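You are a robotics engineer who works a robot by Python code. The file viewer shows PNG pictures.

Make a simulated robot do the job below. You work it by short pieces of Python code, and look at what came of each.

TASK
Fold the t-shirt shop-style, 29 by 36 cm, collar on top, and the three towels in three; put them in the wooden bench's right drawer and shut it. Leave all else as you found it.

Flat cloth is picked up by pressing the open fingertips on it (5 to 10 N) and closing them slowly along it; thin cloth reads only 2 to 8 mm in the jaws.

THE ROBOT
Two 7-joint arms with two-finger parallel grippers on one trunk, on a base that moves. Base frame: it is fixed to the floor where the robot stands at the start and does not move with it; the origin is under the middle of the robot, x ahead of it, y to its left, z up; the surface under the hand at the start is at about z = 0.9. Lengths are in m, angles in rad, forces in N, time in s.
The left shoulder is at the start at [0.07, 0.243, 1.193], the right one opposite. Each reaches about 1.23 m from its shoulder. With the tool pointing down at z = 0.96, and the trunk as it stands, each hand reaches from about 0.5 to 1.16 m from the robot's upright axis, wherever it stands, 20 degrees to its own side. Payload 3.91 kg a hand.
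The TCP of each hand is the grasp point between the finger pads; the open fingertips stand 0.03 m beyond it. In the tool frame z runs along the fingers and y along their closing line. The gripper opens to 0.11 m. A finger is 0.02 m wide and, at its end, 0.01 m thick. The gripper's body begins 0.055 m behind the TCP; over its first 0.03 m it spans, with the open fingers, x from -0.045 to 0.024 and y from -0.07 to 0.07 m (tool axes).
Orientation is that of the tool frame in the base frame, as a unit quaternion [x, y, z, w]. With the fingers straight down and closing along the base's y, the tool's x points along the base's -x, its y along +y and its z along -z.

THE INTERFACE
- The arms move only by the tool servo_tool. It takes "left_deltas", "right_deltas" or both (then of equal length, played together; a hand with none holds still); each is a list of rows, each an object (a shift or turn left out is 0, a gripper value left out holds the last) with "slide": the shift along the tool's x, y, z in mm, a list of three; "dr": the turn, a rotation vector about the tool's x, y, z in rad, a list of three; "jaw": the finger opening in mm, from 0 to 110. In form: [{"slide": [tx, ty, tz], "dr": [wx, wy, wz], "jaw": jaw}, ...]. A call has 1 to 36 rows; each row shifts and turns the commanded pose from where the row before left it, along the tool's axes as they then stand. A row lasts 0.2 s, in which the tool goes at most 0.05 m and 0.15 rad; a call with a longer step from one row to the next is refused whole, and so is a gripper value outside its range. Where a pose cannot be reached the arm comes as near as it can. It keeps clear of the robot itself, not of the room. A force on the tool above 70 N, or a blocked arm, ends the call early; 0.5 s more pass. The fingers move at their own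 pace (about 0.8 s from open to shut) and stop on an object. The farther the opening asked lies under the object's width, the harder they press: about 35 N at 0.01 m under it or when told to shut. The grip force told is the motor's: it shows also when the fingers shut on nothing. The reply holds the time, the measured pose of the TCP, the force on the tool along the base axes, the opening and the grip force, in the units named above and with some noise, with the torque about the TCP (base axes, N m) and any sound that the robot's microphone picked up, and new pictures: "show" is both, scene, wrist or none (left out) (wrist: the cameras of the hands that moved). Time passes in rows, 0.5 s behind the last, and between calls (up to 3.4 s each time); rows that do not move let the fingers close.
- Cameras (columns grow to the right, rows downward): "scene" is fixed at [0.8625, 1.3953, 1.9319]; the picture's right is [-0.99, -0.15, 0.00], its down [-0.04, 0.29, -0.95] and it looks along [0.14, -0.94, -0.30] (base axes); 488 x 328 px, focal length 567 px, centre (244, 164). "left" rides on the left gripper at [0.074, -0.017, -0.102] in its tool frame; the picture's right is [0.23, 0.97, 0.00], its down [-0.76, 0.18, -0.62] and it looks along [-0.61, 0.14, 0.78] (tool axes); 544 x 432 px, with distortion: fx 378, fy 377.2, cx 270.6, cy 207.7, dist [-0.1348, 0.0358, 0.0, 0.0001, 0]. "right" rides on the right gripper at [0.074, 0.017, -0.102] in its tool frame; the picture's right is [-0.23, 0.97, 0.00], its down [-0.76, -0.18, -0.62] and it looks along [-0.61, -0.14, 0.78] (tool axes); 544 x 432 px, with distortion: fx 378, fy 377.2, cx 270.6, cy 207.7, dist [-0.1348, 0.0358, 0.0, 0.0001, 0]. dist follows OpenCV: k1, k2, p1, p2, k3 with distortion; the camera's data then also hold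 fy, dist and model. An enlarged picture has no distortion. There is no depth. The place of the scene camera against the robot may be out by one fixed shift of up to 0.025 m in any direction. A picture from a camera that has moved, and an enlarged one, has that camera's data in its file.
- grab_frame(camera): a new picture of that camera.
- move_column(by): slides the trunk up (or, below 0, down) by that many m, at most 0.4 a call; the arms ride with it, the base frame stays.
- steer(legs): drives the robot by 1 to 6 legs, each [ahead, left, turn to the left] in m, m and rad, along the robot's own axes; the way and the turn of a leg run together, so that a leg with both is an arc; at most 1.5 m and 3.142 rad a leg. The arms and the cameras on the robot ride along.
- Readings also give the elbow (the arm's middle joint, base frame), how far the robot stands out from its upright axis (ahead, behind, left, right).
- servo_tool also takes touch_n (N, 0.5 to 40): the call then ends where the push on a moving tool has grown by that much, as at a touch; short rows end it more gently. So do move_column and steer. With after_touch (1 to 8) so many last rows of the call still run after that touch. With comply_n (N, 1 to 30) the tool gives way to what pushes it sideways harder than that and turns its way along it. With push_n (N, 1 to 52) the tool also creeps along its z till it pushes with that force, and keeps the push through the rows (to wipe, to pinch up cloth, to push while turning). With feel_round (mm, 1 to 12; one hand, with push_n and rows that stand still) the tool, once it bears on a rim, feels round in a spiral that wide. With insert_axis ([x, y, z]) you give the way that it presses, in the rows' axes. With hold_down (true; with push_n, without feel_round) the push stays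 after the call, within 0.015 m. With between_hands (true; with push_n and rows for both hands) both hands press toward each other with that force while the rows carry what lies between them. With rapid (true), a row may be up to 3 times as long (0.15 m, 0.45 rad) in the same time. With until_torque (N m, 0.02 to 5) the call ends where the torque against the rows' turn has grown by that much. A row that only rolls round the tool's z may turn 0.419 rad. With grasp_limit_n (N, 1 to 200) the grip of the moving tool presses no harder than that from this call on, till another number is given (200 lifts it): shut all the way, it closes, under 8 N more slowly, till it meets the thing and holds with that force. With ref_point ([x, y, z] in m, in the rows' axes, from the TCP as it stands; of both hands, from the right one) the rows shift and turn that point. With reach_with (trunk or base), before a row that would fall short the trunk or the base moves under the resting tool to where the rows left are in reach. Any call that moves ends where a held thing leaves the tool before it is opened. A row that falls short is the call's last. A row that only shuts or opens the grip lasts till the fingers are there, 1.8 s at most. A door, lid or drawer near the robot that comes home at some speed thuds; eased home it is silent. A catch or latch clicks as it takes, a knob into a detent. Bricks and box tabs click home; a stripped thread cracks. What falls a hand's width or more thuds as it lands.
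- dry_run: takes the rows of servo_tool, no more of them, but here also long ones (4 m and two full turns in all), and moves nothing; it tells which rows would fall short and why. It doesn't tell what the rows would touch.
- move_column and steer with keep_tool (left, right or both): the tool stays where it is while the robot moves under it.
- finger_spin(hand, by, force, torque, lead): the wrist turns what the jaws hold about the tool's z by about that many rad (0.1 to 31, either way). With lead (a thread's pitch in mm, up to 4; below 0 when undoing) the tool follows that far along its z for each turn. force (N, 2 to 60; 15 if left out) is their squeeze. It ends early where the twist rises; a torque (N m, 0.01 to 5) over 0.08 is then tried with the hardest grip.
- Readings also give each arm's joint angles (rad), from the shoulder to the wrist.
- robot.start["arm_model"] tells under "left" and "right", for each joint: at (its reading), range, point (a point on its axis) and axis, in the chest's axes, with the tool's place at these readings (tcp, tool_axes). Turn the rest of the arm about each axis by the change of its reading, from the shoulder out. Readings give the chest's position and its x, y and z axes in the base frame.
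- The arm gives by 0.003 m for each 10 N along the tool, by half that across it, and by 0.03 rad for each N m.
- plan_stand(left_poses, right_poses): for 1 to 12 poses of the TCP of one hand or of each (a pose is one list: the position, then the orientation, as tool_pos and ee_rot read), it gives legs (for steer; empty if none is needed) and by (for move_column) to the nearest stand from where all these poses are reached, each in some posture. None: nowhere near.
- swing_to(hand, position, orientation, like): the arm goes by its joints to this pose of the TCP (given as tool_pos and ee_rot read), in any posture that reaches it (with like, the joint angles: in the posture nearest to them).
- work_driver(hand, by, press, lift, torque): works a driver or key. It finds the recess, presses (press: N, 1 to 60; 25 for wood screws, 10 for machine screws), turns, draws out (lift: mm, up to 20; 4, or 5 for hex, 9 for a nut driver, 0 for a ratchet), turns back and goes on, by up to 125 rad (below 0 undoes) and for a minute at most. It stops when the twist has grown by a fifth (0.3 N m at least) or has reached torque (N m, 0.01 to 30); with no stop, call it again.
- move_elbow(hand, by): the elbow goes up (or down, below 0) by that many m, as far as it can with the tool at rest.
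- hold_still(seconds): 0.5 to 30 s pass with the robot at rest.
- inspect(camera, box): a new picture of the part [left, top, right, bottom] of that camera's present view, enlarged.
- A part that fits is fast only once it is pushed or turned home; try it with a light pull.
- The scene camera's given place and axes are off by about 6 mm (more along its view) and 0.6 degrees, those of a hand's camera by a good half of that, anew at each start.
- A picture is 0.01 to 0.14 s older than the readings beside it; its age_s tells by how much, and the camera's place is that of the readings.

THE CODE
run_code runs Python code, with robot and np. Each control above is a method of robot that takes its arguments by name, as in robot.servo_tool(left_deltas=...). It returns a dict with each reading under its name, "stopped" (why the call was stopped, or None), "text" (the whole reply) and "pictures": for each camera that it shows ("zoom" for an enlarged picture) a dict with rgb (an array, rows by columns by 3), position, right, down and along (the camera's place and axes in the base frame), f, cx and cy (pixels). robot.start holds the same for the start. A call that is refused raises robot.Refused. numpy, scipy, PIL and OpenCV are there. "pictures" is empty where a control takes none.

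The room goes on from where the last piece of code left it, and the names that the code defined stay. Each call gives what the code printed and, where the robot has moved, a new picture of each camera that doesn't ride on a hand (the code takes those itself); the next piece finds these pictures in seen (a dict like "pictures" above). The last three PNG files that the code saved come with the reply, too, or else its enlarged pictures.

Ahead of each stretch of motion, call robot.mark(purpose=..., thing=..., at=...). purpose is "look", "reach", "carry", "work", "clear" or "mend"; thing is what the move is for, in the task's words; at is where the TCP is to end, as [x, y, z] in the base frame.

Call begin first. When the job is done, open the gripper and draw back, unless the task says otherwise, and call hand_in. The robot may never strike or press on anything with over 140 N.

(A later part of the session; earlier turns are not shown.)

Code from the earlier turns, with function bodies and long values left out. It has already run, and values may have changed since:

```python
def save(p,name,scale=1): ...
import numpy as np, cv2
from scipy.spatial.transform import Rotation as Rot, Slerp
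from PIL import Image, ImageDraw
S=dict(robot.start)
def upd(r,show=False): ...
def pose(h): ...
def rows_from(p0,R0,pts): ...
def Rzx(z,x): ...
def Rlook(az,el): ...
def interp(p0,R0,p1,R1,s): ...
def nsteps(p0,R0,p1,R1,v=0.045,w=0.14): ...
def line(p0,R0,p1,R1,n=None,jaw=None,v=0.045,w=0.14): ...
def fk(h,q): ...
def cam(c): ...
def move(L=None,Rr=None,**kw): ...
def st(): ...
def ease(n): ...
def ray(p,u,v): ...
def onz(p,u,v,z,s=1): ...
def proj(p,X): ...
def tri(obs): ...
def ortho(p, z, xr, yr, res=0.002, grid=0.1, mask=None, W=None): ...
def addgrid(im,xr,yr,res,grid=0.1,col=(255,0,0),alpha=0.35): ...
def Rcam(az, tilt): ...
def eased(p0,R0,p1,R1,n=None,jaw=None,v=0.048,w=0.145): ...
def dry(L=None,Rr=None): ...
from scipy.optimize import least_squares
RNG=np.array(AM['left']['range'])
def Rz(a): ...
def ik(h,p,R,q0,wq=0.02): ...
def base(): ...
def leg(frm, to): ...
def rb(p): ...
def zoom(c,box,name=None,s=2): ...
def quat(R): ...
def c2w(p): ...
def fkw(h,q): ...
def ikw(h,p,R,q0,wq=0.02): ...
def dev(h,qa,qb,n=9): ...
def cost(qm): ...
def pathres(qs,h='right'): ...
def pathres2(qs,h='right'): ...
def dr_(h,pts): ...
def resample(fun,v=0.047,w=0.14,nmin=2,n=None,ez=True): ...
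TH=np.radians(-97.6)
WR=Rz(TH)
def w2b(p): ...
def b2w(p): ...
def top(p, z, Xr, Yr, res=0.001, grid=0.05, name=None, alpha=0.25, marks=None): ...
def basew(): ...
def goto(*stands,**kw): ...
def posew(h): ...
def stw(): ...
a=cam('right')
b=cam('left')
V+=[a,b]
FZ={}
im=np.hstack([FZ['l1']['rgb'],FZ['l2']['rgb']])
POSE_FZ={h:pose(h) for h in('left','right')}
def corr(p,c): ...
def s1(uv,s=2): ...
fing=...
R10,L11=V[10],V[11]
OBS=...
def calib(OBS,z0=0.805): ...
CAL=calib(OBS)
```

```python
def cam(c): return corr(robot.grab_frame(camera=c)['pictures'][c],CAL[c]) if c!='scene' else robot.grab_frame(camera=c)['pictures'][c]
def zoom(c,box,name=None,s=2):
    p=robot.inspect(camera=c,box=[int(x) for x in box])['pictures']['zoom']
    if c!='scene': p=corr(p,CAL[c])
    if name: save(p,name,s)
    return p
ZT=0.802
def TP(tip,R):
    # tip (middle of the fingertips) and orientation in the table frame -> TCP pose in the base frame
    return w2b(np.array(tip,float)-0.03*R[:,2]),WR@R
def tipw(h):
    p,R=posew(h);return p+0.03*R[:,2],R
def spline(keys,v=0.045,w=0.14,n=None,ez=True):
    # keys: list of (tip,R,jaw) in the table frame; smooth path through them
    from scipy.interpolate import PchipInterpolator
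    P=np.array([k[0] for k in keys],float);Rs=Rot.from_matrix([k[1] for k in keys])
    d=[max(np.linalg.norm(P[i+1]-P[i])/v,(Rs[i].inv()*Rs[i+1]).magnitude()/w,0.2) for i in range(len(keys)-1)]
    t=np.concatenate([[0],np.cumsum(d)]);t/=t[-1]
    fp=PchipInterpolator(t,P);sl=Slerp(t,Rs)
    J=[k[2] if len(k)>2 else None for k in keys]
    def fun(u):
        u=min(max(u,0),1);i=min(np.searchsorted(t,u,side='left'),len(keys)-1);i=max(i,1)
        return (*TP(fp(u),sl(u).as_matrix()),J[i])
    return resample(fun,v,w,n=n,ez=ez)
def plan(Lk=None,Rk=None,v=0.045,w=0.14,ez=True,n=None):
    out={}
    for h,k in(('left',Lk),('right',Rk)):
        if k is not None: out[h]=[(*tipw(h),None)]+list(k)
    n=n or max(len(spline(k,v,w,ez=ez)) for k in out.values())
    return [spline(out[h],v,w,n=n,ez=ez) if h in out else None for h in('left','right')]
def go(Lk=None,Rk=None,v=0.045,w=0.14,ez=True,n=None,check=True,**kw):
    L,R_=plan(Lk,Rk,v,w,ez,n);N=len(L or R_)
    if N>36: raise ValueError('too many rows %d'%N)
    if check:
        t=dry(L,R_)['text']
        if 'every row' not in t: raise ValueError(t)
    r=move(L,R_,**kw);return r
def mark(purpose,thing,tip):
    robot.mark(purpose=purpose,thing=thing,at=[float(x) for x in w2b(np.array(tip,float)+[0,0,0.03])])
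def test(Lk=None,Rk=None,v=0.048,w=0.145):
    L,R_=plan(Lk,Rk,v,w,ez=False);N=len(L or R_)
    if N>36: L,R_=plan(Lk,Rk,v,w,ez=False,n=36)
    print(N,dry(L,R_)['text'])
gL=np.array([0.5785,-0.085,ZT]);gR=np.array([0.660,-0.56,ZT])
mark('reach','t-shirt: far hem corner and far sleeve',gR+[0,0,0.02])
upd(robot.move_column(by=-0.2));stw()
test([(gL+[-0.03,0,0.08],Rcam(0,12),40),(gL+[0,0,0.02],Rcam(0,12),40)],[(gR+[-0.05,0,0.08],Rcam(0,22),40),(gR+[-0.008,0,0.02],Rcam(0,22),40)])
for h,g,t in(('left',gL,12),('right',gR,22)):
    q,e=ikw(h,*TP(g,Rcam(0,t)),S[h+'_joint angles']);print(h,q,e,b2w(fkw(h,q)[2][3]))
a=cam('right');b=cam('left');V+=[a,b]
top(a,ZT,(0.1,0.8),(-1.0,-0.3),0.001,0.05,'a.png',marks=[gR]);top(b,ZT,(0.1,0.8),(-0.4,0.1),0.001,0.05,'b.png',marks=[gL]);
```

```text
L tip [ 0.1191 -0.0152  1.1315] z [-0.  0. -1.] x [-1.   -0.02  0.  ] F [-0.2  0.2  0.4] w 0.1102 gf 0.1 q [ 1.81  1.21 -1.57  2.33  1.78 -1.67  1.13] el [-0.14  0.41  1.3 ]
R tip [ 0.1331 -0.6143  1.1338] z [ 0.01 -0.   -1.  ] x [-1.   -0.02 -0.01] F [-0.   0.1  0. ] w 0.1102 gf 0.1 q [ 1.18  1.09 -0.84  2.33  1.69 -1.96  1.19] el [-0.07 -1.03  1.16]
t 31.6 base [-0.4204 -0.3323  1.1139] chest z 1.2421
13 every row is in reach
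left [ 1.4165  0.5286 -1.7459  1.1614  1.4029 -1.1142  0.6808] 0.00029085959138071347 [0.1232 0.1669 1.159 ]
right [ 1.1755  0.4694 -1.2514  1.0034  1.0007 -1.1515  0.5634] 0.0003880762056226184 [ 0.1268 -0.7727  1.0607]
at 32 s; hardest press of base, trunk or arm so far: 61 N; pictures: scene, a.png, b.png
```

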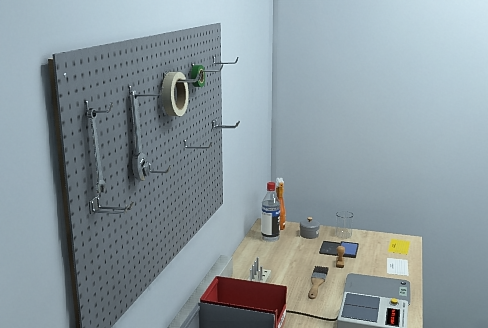

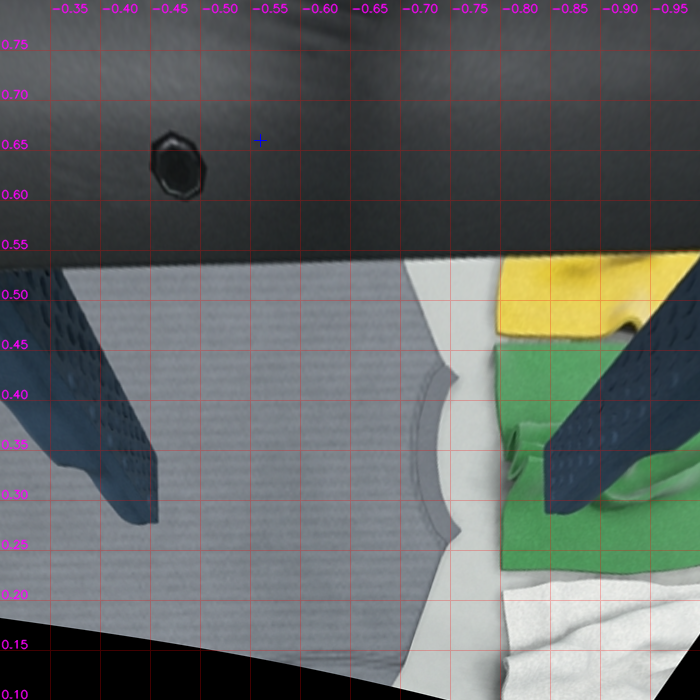

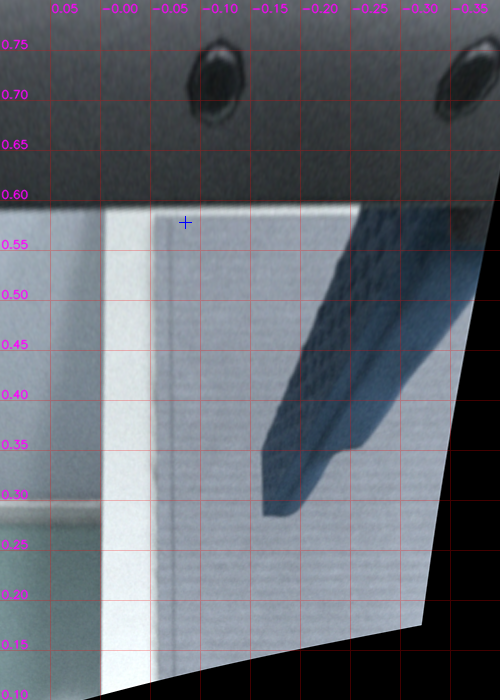

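```python
RL=Rcam(0,12);RR=Rcam(0,22)
go([(gL-0.09*RL[:,2]+[-0.02,0,0],RL,40),(gL-0.02*RL[:,2],RL,40)],[(gR-0.09*RR[:,2]+[-0.02,0,0],RR,40),(gR-0.02*RR[:,2],RR,40)]);stw()
def shots(marks=None,names=('a.png','b.png'),rot=True):
    out={}
    for h,nm in zip(('left','right'),names):
        p=cam(h);out[h]=p
        im=cv2.resize(p['rgb'],None,fx=2,fy=2,interpolation=cv2.INTER_CUBIC)
        for m in (marks or []):
            uv=(proj(p,w2b(m))+0.5)*2-0.5
            if abs(uv[0])<3000: cv2.drawMarker(im,(int(uv[0]),int(uv[1])),(255,0,0),cv2.MARKER_CROSS,14,1)
        Image.fromarray(im).save(nm)
    return out
H=shots([gL,gL+[0,0.02,0],gL+[0,-0.02,0],gR,gR+[0,0.02,0],gR+[0,-0.02,0]])
```

```text
L tip [ 0.576  -0.0853  0.8211] z [ 0.21 -0.   -0.98] x [-0.98 -0.   -0.21] F [-0.2  0.1  0.2] w 0.0407 gf 0.0 q [ 1.42  0.57 -1.7   1.23  1.37 -1.16  0.71] el [0.11 0.18 1.17]
R tip [ 0.6532 -0.5605  0.8197] z [ 0.37  0.   -0.93] x [-0.93 -0.   -0.37] F [0.1 0.1 0.2] w 0.04 gf 0.0 q [ 1.18  0.51 -1.24  1.1   0.99 -1.2   0.6 ] el [ 0.12 -0.8   1.07]
t 36.3 base [-0.4204 -0.3323  1.1139] chest z 1.2403
at 36 s; hardest press of base, trunk or arm so far: 61 N; pictures: scene, a.png, b.png
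```

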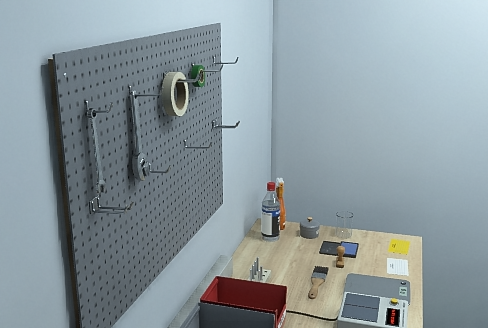

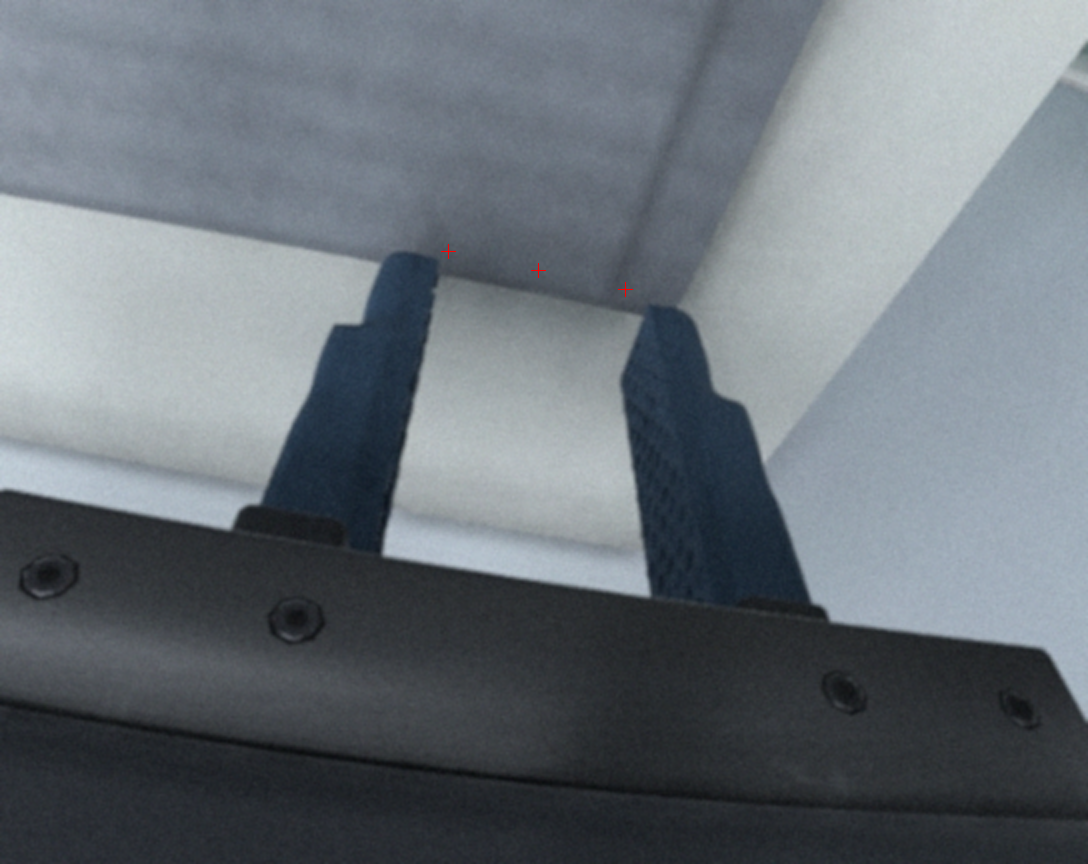

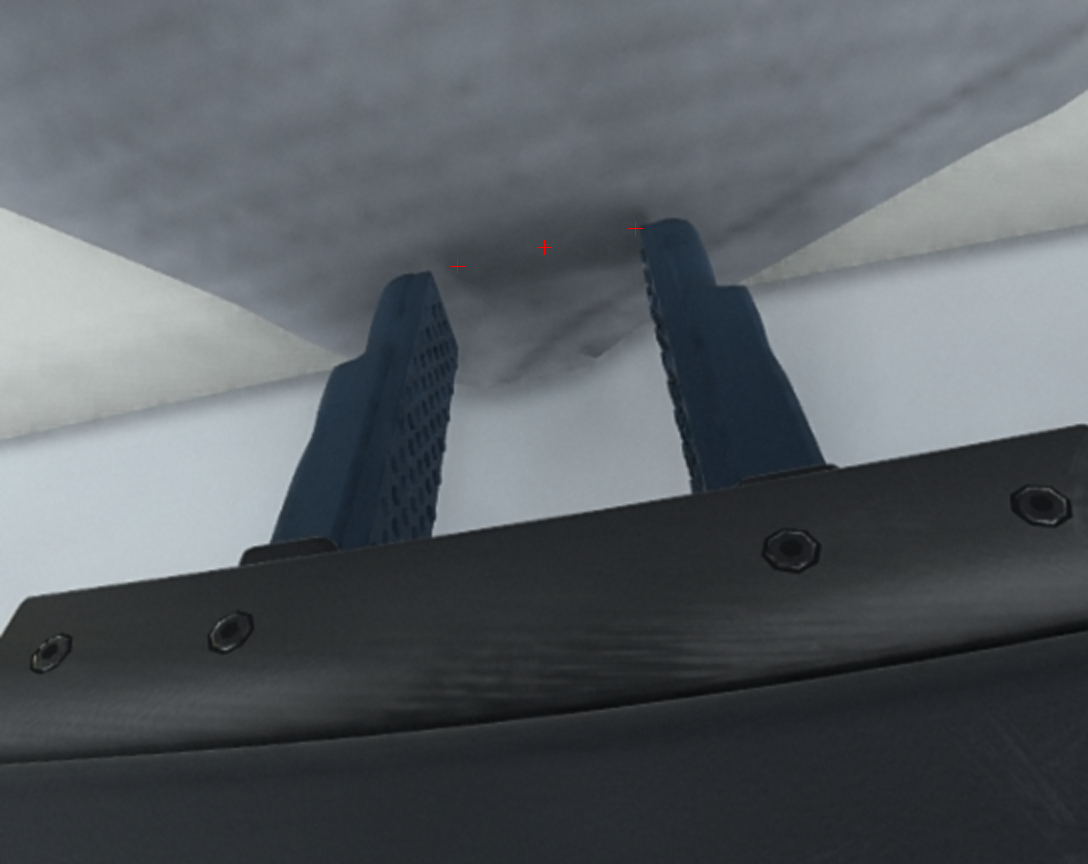

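```python
rows=[{'slide':[0,0,5]},{'slide':[0,0,3]}]+[{}]*5
r=upd(robot.servo_tool(left_deltas=rows,right_deltas=rows,push_n=7));print(r['text'][:1500]);stw()
```

```text
time: 37.9
left_tool_pos: [-0.348, -0.9244, 0.8334]
left_ee_rot: [0.748, 0.656, -0.079, 0.068]
left_ft_force: [-0.5, 0.8, 7.3]
left_mean force: [-0.02, 0.37, 3.66]
left_torque: [0.0, -0.08, 0.02]
left_grip_width: 0.0396
left_finger_force: 0.1
left_joint angles: [1.4, 0.55, -1.695, 1.196, 1.367, -1.147, 0.693]
left_elbow: [-0.03, -0.504, 1.155]
right_tool_pos: [-0.828, -0.9356, 0.8351]
right_ee_rot: [0.738, 0.647, -0.143, 0.127]
right_ft_force: [-0.3, 1.6, 7.4]
right_mean force: [-0.28, 0.67, 4.82]
right_torque: [0.06, 0.05, 0.0]
right_grip_width: 0.0403
right_finger_force: 0.3
right_joint angles: [1.175, 0.487, -1.234, 1.052, 0.986, -1.18, 0.581]
right_elbow: [-0.981, -0.382, 1.062]
left joints allow a turn about the tool's z of: [3.665, -2.269]
right joints allow a turn about the tool's z of: [2.618, -3.665]
trunk travel left (down, up): [-0.687, 0.253]
robot x, y, heading: [-0.4608, 0.0937, -1.684]
stands out: [1.08, 0.27, 0.58, 0.56]
chest position: [-0.4599, 0.0789, 1.2405]
chest axes: [[-0.1142, -0.9934, -0.0104], [0.9935, -0.1142, 0.0], [-0.0012, -0.0103, 0.9999]]
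hardest press of base, trunk or arm so far: 61 N
stops so far: 1
L tip [ 0.58   -0.0859  0.8041] z [ 0.21 -0.   -0.98] x [-0.98 -0.   -0.21] F [-0.7 -0.6  7.3] w 0.0396 gf 0.1 q [ 1.4   0.55 -1.7   1.2   1.37 -1.15  0.69] el [0.12 0.17 1.16]
R tip [ 0.6596 -0.5601  0.8073] z [ 0.38  0.   -0.93] x [-0.93 -0.   -0.38] F [-1.5 -0.5  7.4] w 0.0403 gf 0.3 q [ 1.18  0.49 -1.23  1.05  0.99 -1.18  0.58] el [ 0.12 -0.79  1.06]
t 37.9 base [-0.4204 -0.3323  1.1139] chest z 1.2405
at 38 s; hardest press of base, trunk or arm so far: 61 N; pictures: scene
```

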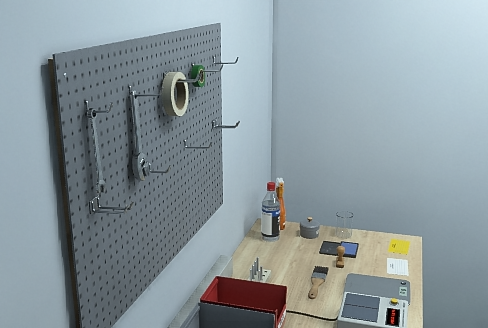

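```python
def closerows(w0,sy=0.0,step=6):
    # sy: -1/+1 slides the hand along its y by half the closing, so that one finger stands still
    js=list(np.arange(w0-step,9,-step))+[0];rows=[];prev=w0
    for j in js:
        d=(prev-max(j,4))/2;prev=max(j,4)
        rows.append({'slide':[0,float(sy*d),0],'jaw':float(j)})
    return rows+[{},{}]
r=upd(robot.servo_tool(left_deltas=closerows(40,-0.7),right_deltas=closerows(40,0),push_n=7));stw()
H=shots()
```

```text
L tip [ 0.5807 -0.0974  0.8044] z [ 0.21  0.   -0.98] x [-0.98 -0.   -0.21] F [0.4 1.2 5.7] w 0.0032 gf 8.3 q [ 1.4   0.54 -1.69  1.19  1.36 -1.15  0.71] el [0.12 0.17 1.15]
R tip [ 0.6601 -0.5598  0.8074] z [ 0.38  0.   -0.93] x [-0.93 -0.   -0.38] F [-1.8  0.7  7.6] w 0.0036 gf 13.1 q [ 1.18  0.49 -1.23  1.05  0.98 -1.18  0.58] el [ 0.12 -0.78  1.06]
t 39.8 base [-0.4204 -0.3323  1.1139] chest z 1.2404
at 40 s; hardest press of base, trunk or arm so far: 61 N; pictures: scene, a.png, b.png
```

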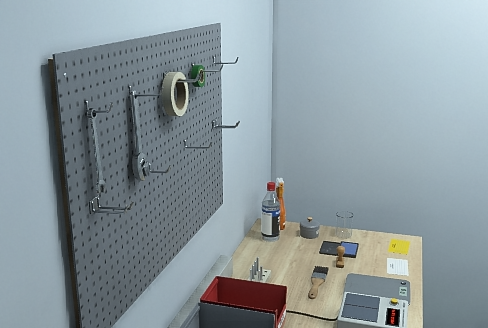

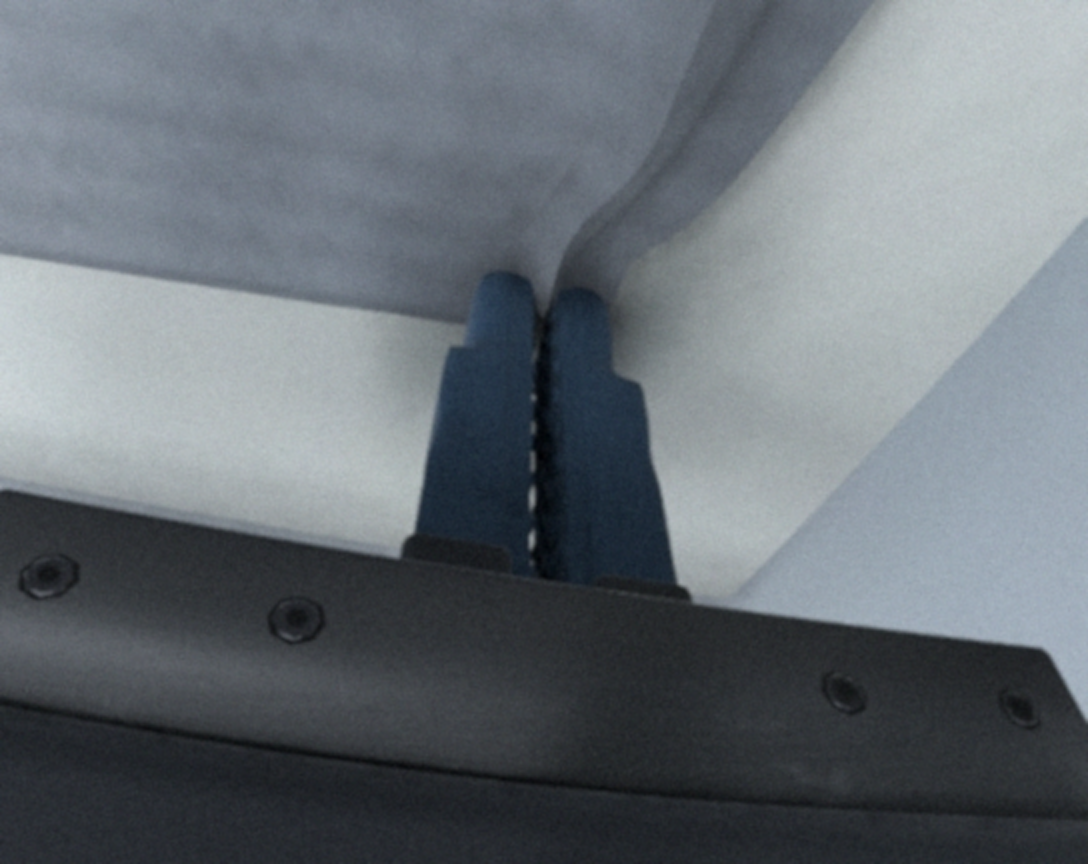

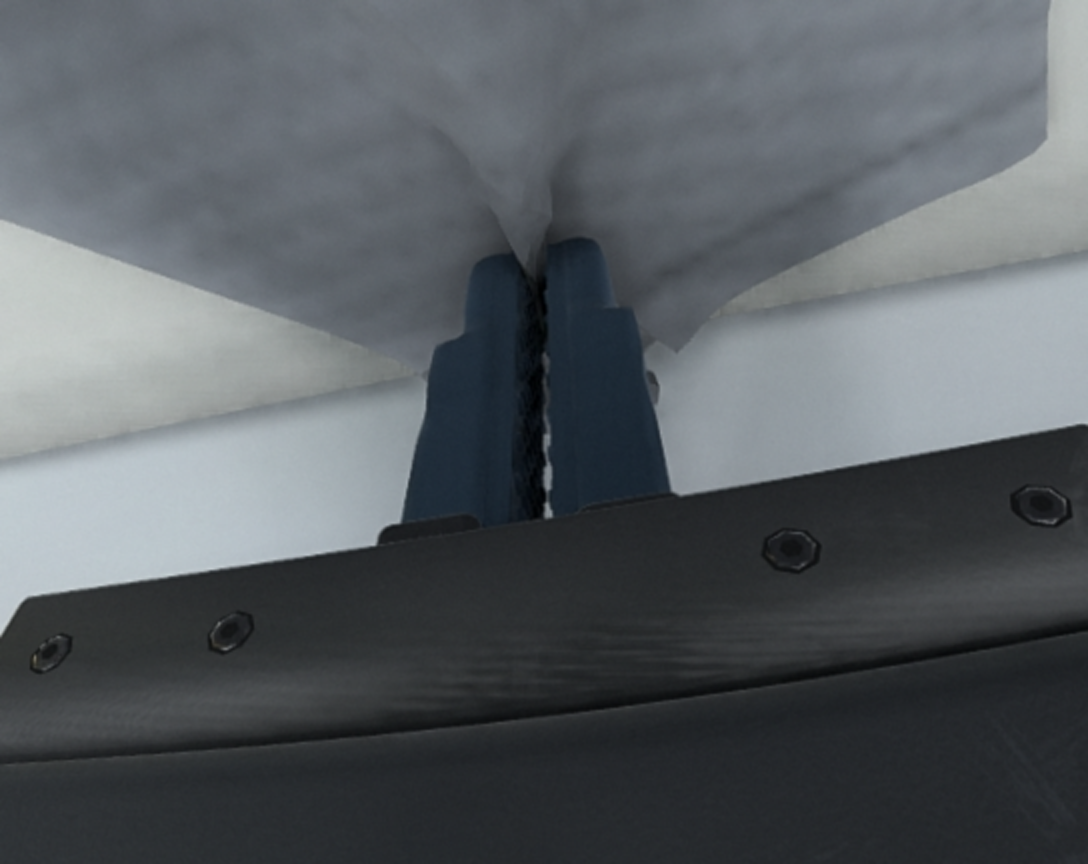

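```python
def foldkeys(e0,e1,R0,R1,hk=(0.45,0.68,0.5),off=0.009,jaw=None):
    # e0,e1: cloth entry point at start and end; arcs over the fold line between them
    e0=np.array(e0,float);e1=np.array(e1,float);r=np.linalg.norm((e1-e0)[:2])/2;keys=[]
    for u,hh in zip((0.06,0.25,0.5,0.75,1.0),(max(0.016/r,0.14),*hk,0)):
        R=interp(e0,R0,e0,R1,min(1,u*1.15))[1];e=e0+(e1-e0)*u
        e[2]=(ZT+hh*r if hh else e1[2]);e[2]=max(e[2],e1[2]) if u>0.5 else e[2]
        keys.append((e-off*R[:,0],R,jaw))
    return keys
Lk=foldkeys([0.572,-0.0974,ZT],[0.398,-0.099,ZT+0.012],tipw('left')[1],Rcam(0,43))
Rk=foldkeys([0.652,-0.56,ZT],[0.332,-0.566,ZT+0.014],tipw('right')[1],Rcam(0,43))
def gosync(Lk,Rk,n,**kw):
    # both hands pass their keys at the same times
    from scipy.interpolate import PchipInterpolator
    out=[];ks={h:[(*tipw(h),None)]+list(k) for h,k in(('left',Lk),('right',Rk)) if k is not None}
    m=len(list(ks.values())[0]);d=np.zeros(m-1)
    for k in ks.values():
        for i in range(m-1):
            d[i]=max(d[i],np.linalg.norm(np.array(k[i+1][0])-k[i][0])/0.045,Rot.from_matrix(k[i][1].T@k[i+1][1]).magnitude()/0.14,0.3)
    t=np.concatenate([[0],np.cumsum(d)]);n=max(n,int(np.ceil(t[-1]*1.4)));t/=t[-1]
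    for h in('left','right'):
        if h not in ks: out.append(None);continue
        k=ks[h];fp=PchipInterpolator(t,np.array([x[0] for x in k],float));sl=Slerp(t,Rot.from_matrix([x[1] for x in k]))
        pts=[]
        for u in np.clip(ease(n),0,1):
            i=max(1,min(np.searchsorted(t,u-1e-9),m-1));pts.append((*TP(fp(u),sl(u).as_matrix()),k[i][2] if len(k[i])>2 else None))
        out.append(pts)
    if kw.pop('dryonly',False): print(n,dry(*[o[-36:] if o and n<=36 else (o[1::2] if o else None) for o in out])['text']);return
    if n>36: raise ValueError('too many rows %d'%n)
    tx=dry(*out)['text']
    if 'every row' not in tx: raise ValueError(tx)
    return move(*out,**kw)
mark('work','t-shirt: fold the far side in',Rk[-1][0])
gosync(Lk,Rk,18);stw()
H=shots()
```

```text
L tip [ 0.4035 -0.0998  0.8176] z [ 0.68 -0.   -0.73] x [-0.73 -0.   -0.68] F [0.3 0.1 0.3] w 0.0029 gf 7.4 q [ 1.31  0.87 -1.75  1.94  0.47 -1.04  1.44] el [0.   0.31 1.14]
R tip [ 0.338  -0.567   0.8201] z [ 0.68  0.   -0.73] x [-0.73  0.01 -0.68] F [0.8 0.6 1. ] w 0.0036 gf 12.3 q [ 0.87  0.98 -1.27  2.1   0.39 -1.2   1.26] el [-0.08 -0.99  1.04]
t 43.9 base [-0.4204 -0.3323  1.1139] chest z 1.2412
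at 44 s; hardest press of base, trunk or arm so far: 61 N; pictures: scene, a.png, b.png
```

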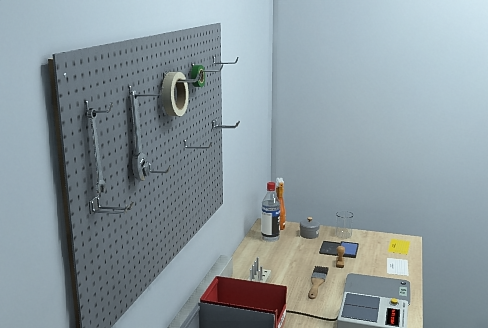

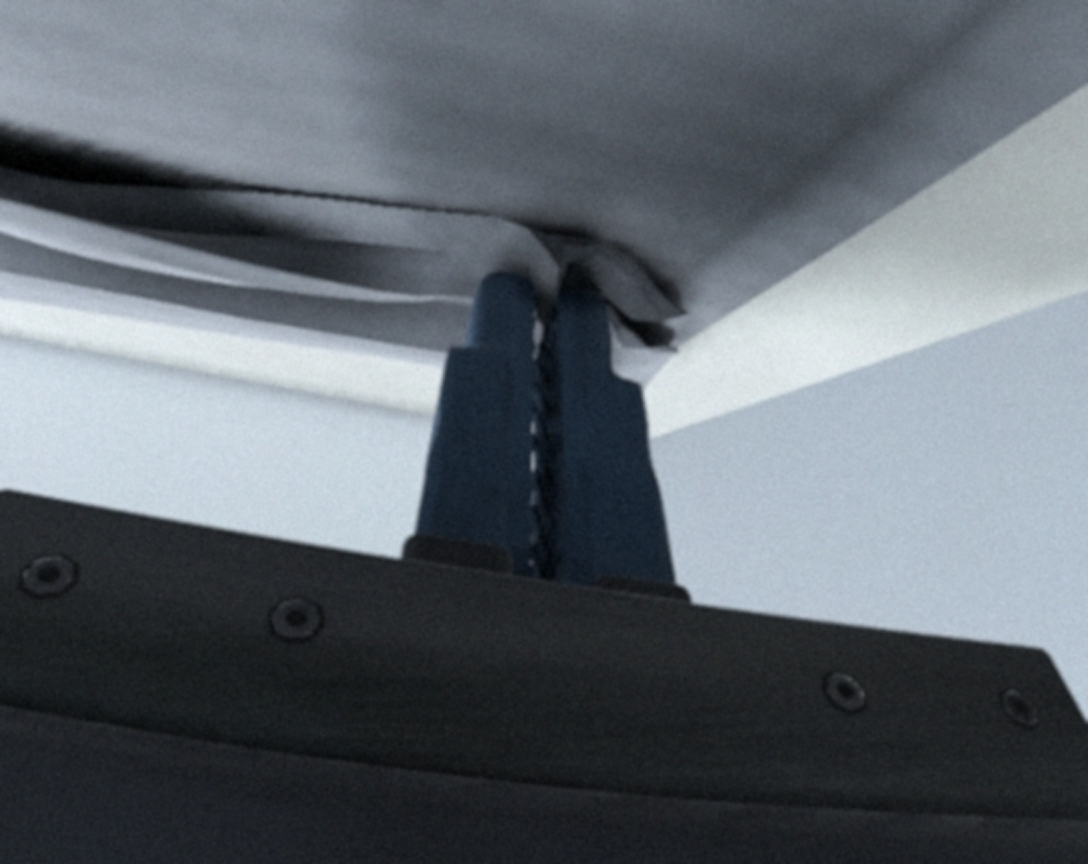

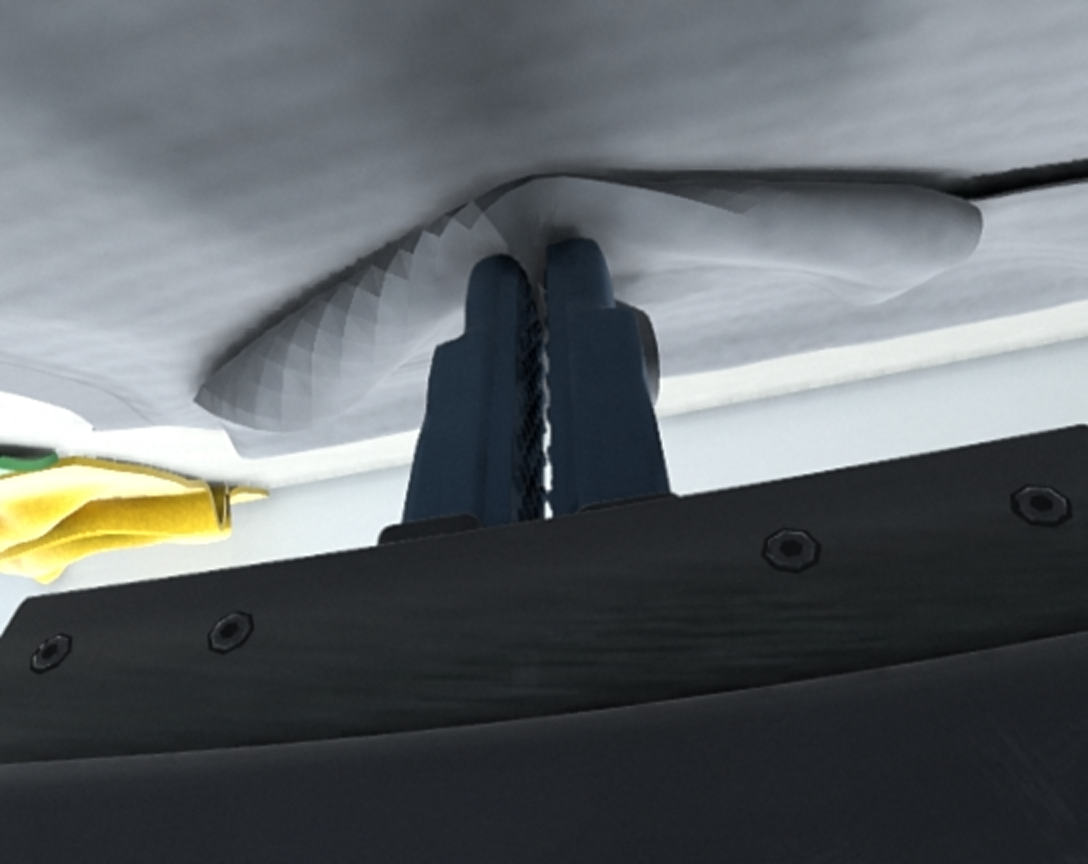

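```python
pl,Rl=tipw('left');pr,Rr=tipw('right')
mark('clear','t-shirt',[0.16,-0.52,1.12])
L,R_=plan([(pl-0.05*Rl[:,2],Rl,45),([0.16,-0.17,1.12],Rcam(0,0),45)],[(pr-0.05*Rr[:,2],Rr,45),([0.16,-0.52,1.12],Rcam(0,0),45)])
L=[(*pose('left'),45)]*3+L;R_=[(*pose('right'),45)]*3+R_
print(dry(L,R_)['text']);move(L,R_);stw()
def maps(Xr=(-0.05,0.72),Yr=(-0.85,0.05),z=ZT+0.003,res=0.001,hands=('left','right'),marks=None,grid=0.05):
    out={}
    for h,nm in zip(hands,('a.png','b.png')):
        p=cam(h);out[h]=p;top(p,z,Xr,Yr,res,grid,nm,marks=marks)
    return out
M=maps()
```

```text
every row is in reach
L tip [ 0.1613 -0.1694  1.1196] z [-0.01  0.   -1.  ] x [-1.    0.    0.01] F [-0.2  0.2  0.2] w 0.0454 gf 0.0 q [ 1.74  0.87 -1.53  2.24  1.75 -1.64  1.36] el [0.01 0.31 1.31]
R tip [ 0.1602 -0.5183  1.1192] z [-0. -0. -1.] x [-1.   -0.01  0.  ] F [ 0.1  0.4 -0.1] w 0.0454 gf 0.1 q [ 1.42  0.93 -1.16  2.27  1.68 -1.85  1.35] el [ 0.01 -0.98  1.2 ]
t 52.8 base [-0.4204 -0.3323  1.1139] chest z 1.2422
at 53 s; hardest press of base, trunk or arm so far: 61 N; pictures: scene, a.png, b.png
```

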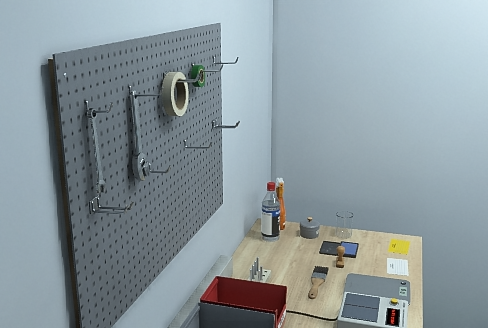

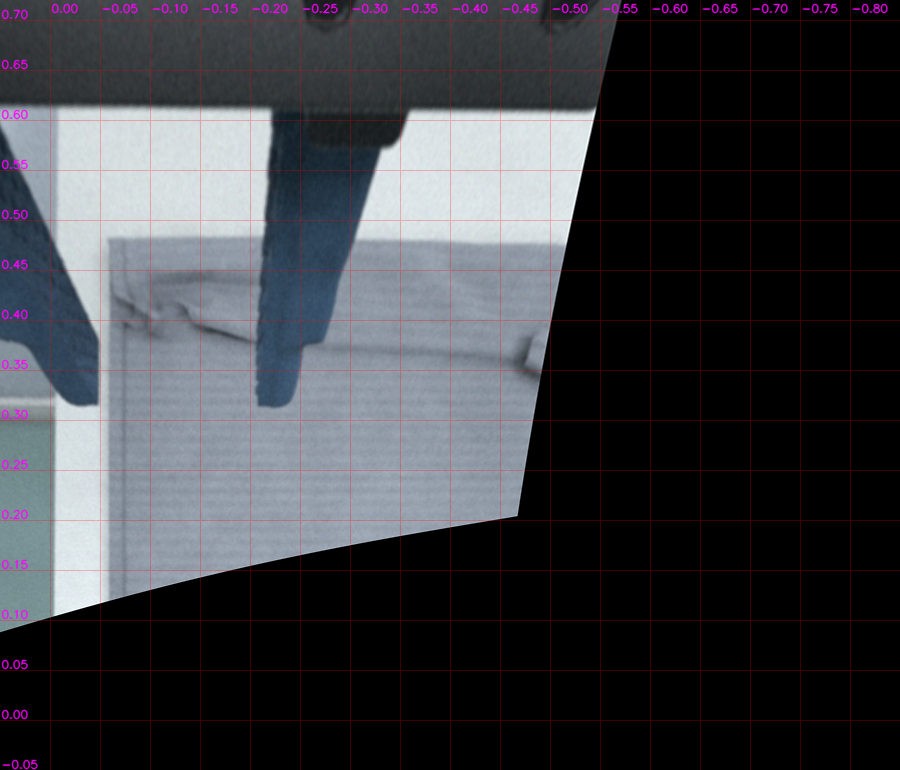

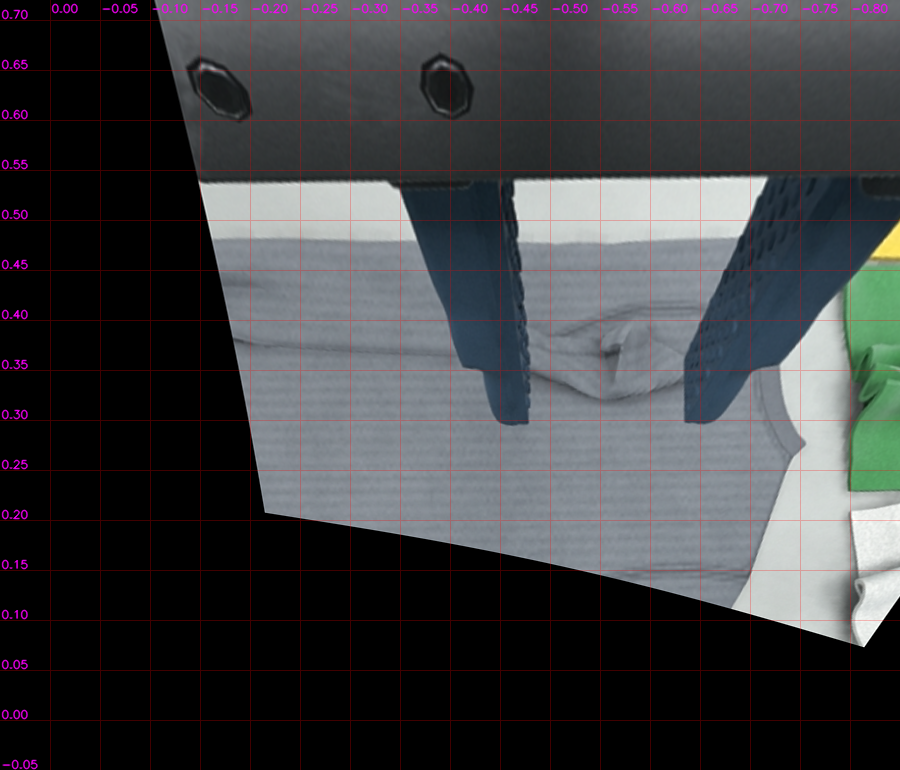

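```python
def zoomat(h,p,Xw,half,name=None,flip=True):
    uv=proj(p,w2b(Xw));hw=half;hh=half*432/544
    u=min(max(uv[0],hw),544-hw);v=min(max(uv[1],hh),432-hh)
    z=zoom(h,[u-hw,v-hh,u+hw,v+hh])
    if name:
        im=Image.fromarray(z['rgb']).resize((1088,870),Image.LANCZOS)
        (im.rotate(180) if flip else im).save(name)
    return z
z1=zoomat('left',M['left'],[0.42,-0.12,ZT],70,'a.png');z2=zoomat('right',M['right'],[0.38,-0.56,ZT],80,'b.png')
```

```text
at 53 s; hardest press of base, trunk or arm so far: 61 N; pictures: a.png, b.png
```

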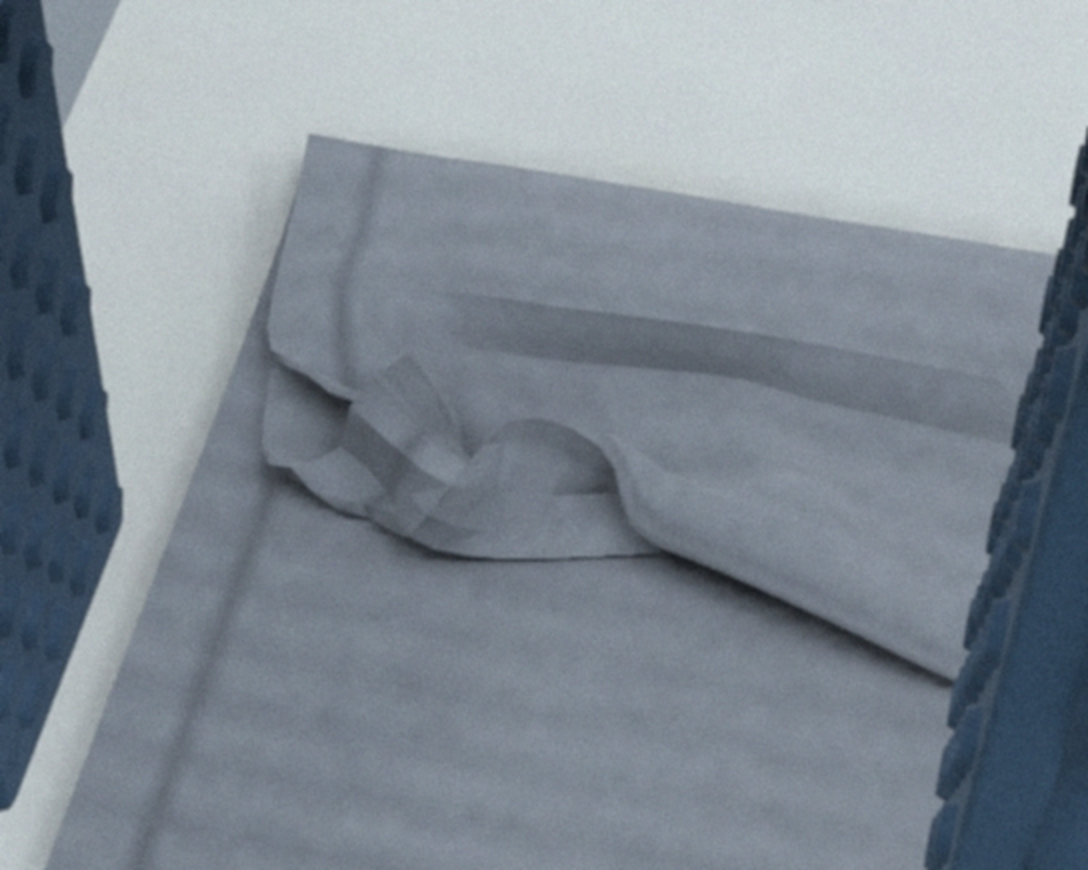

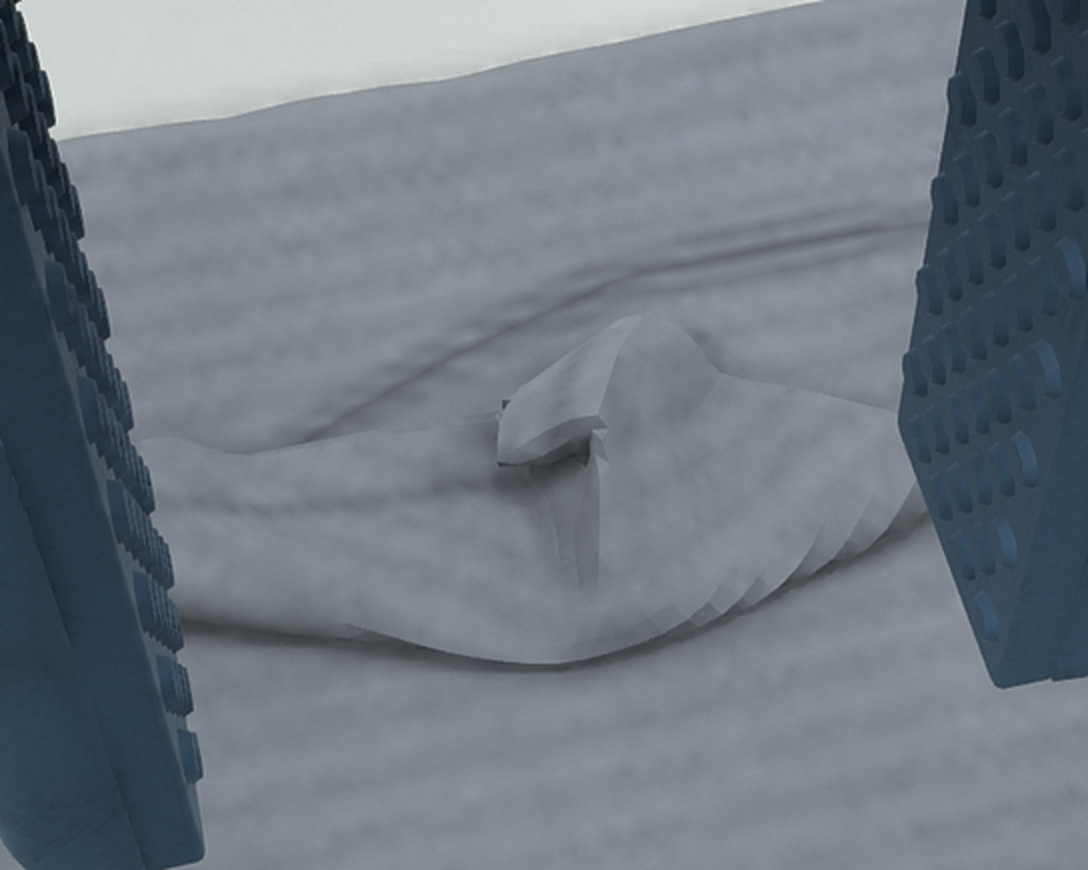

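```python
def ikstand(h,tip,R,stand,cz,q0=None):
    X,Y,hdg=stand;M=Rz(np.radians(hdg))
    p=M.T@(np.array(tip,float)-0.03*R[:,2]-np.array([X,Y,cz]))-np.array([0.022,0,0])
    q0=q0 if q0 is not None else [1.4,0.9,-1.45,1.9,1.5,-1.4,1.0]
    Ry=Rot.from_euler('y',0.015).as_matrix()
    q,e=ik(h,Ry.T@p,Ry.T@M.T@R,q0)
    pts=fk(h,q)[2];el=M@pts[3]+np.array([X,Y,cz])
    mg=np.minimum(q-RNG[:,0],RNG[:,1]-q)
    return q,e,el,mg
def chk(h,poses,stand,cz):
    q=None
    for tip,R in poses:
        q,e,el,mg=ikstand(h,tip,R,stand,cz,q)
        print('  ',h[0],np.round(tip,3),'q',q.round(2),'err %.3f'%e,'el',el.round(2),'margin j%d %.2f'%(mg.argmin()+1,mg.min()))
for stand in [(-0.42,-0.33,0),(-0.50,-0.25,0),(-0.52,-0.33,0)]:
    print(stand)
    chk('left',[([0.108,-0.09,0.808],Rcam(0,38)),([0.19,-0.1,0.87],Rcam(0,0)),([0.28,-0.1,0.82],Rcam(0,-55))],stand,1.24)
    chk('right',[([0.028,-0.548,0.808],Rcam(0,30)),([0.19,-0.55,0.92],Rcam(0,0)),([0.355,-0.55,0.82],Rcam(0,-50))],stand,1.24)
```

```text
(-0.42, -0.33, 0)
   l [ 0.108 -0.09   0.808] q [ 0.95  1.14 -1.64  2.49  0.22 -1.35  1.55] err 0.000 el [-0.15  0.39  1.09] margin j4 0.03
   l [ 0.19 -0.1   0.87] q [ 1.15  0.99 -1.4   2.17  1.28 -1.55  1.17] err 0.000 el [-0.06  0.35  1.12] margin j4 0.34
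   l [ 0.28 -0.1   0.82] q [ 1.24  0.64 -1.6   1.37  2.02 -2.    0.82] err 0.000 el [0.07 0.21 1.1 ] margin j6 0.01
   r [ 0.028 -0.548  0.808] q [ 0.91  1.08 -1.65  2.5   0.35 -1.42  1.55] err 0.423 el [-0.14 -1.03  1.07] margin j4 0.01
   r [ 0.19 -0.55  0.92] q [ 1.19  0.98 -1.34  2.2   1.35 -1.62  1.19] err 0.000 el [-0.05 -1.    1.13] margin j4 0.32
   r [ 0.355 -0.55   0.82 ] q [ 1.28  0.53 -1.61  1.17  1.95 -2.    0.7 ] err 0.000 el [ 0.1  -0.81  1.11] margin j6 0.01
(-0.5, -0.25, 0)
   l [ 0.108 -0.09   0.808] q [ 1.03  0.91 -1.61  2.33  0.33 -1.42  1.55] err 0.000 el [-0.13  0.4   1.06] margin j4 0.18
   l [ 0.19 -0.1   0.87] q [ 1.16  0.77 -1.36  1.97  1.27 -1.61  1.16] err 0.000 el [-0.06  0.34  1.09] margin j6 0.40
   l [ 0.28 -0.1   0.82] q [ 1.33  0.4  -1.72  1.06  2.1  -2.    0.73] err 0.001 el [0.05 0.17 1.12] margin j6 0.01
   r [ 0.028 -0.548  0.808] q [ 1.02  1.27 -1.64  2.46  0.46 -1.21  1.42] err 0.000 el [-0.28 -1.    1.14] margin j4 0.06
   r [ 0.19 -0.55  0.92] q [ 1.27  1.04 -1.4   2.01  1.4  -1.55  0.96] err 0.000 el [-0.15 -0.94  1.16] margin j6 0.46
   r [ 0.355 -0.55   0.82 ] q [ 1.41  0.42 -1.91  0.8   2.06 -2.    0.37] err 0.001 el [ 0.06 -0.68  1.16] margin j6 0.01
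(-0.52, -0.33, 0)
   l [ 0.108 -0.09   0.808] q [ 1.03  1.07 -1.58  2.31  0.37 -1.26  1.46] err 0.000 el [-0.21  0.37  1.09] margin j4 0.20
   l [ 0.19 -0.1   0.87] q [ 1.19  0.89 -1.38  1.94  1.31 -1.56  1.03] err 0.000 el [-0.12  0.31  1.11] margin j6 0.45
   l [ 0.28 -0.1   0.82] q [ 1.39  0.45 -1.86  1.    2.13 -2.    0.57] err 0.001 el [0.03 0.12 1.15] margin j6 0.01
   r [ 0.028 -0.548  0.808] q [ 1.02  1.07 -1.62  2.43  0.47 -1.37  1.5 ] err 0.000 el [-0.21 -1.03  1.09] margin j4 0.08
   r [ 0.19 -0.55  0.92] q [ 1.24  0.88 -1.35  1.97  1.36 -1.61  1.05] err 0.000 el [-0.11 -0.97  1.13] margin j6 0.40
   r [ 0.355 -0.55   0.82 ] q [ 1.41  0.28 -1.95  0.68  2.13 -2.    0.39] err 0.001 el [ 0.06 -0.69  1.15] margin j6 0.01
at 53 s; hardest press of base, trunk or arm so far: 61 N; pictures: none, as the robot has not moved
```

```python
def Ry(deg): return Rot.from_euler('y',deg,degrees=True).as_matrix()
def Rx(deg): return Rot.from_euler('x',deg,degrees=True).as_matrix()
RL=Rcam(-90,0);RR=Rcam(90,0)
chk('left',[([0.11,-0.075,0.803],RL),([0.253,-0.075,0.82],Ry(38)@RL)],(-0.42,-0.33,1.1),1.24)
chk('right',[([0.035,-0.55,0.803],RR),([0.33,-0.55,0.82],Ry(38)@RR)],(-0.42,-0.33,1.1),1.24)
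gL=np.array([0.11,-0.076,ZT]);gR=np.array([0.038,-0.548,ZT])
mark('reach','t-shirt: near hem corner and near sleeve',gR+[0,0,0.04])
go([(gL+[0,0,0.045],RL,30)],[(gR+[0,0,0.045],RR,35)]);stw()
H=shots([gL,gL+[0.015,0,0],gL+[-0.015,0,0],gR,gR+[0.0175,0,0],gR+[-0.0175,0,0]])
top(H['right'],ZT,(-0.1,0.25),(-0.65,-0.35),0.0005,0.025,'c.png');
```

```text
l [ 0.11  -0.075  0.803] q [ 1.32  1.05 -1.79  2.28  1.18 -1.33 -0.31] err 0.000 el [-0.09  0.37  1.16] margin j4 0.24
   l [ 0.253 -0.075  0.82 ] q [ 1.3   0.76 -1.64  1.61  1.85 -1.76 -0.72] err 0.000 el [0.03 0.27 1.13] margin j6 0.24
   r [ 0.035 -0.55   0.803] q [ 1.29  1.08 -1.84  2.43  1.08 -1.35 -0.13] err 0.000 el [-0.08 -1.03  1.16] margin j4 0.08
   r [ 0.33 -0.55  0.82] q [ 1.28  0.67 -1.58  1.41  1.84 -1.82 -0.78] err 0.000 el [ 0.08 -0.87  1.12] margin j6 0.18
L tip [ 0.1107 -0.0766  0.8464] z [ 0. -0. -1.] x [ 0.  1. -0.] F [-0.4  0.2  0.1] w 0.0302 gf 0.1 q [ 1.4   1.07 -1.78  2.32  1.25 -1.36 -0.3 ] el [-0.08  0.38  1.18]
R tip [ 0.0388 -0.548   0.8468] z [ 0.01 -0.   -1.  ] x [-0.01 -1.    0.  ] F [0.4 0.3 0. ] w 0.0353 gf 0.1 q [ 1.08  1.1  -1.5   2.48  1.13 -1.52 -0.17] el [-0.09 -1.03  1.11]
t 56.2 base [-0.4204 -0.3323  1.1139] chest z 1.2408
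at 56 s; hardest press of base, trunk or arm so far: 61 N; pictures: scene, a.png, b.png, c.png
```

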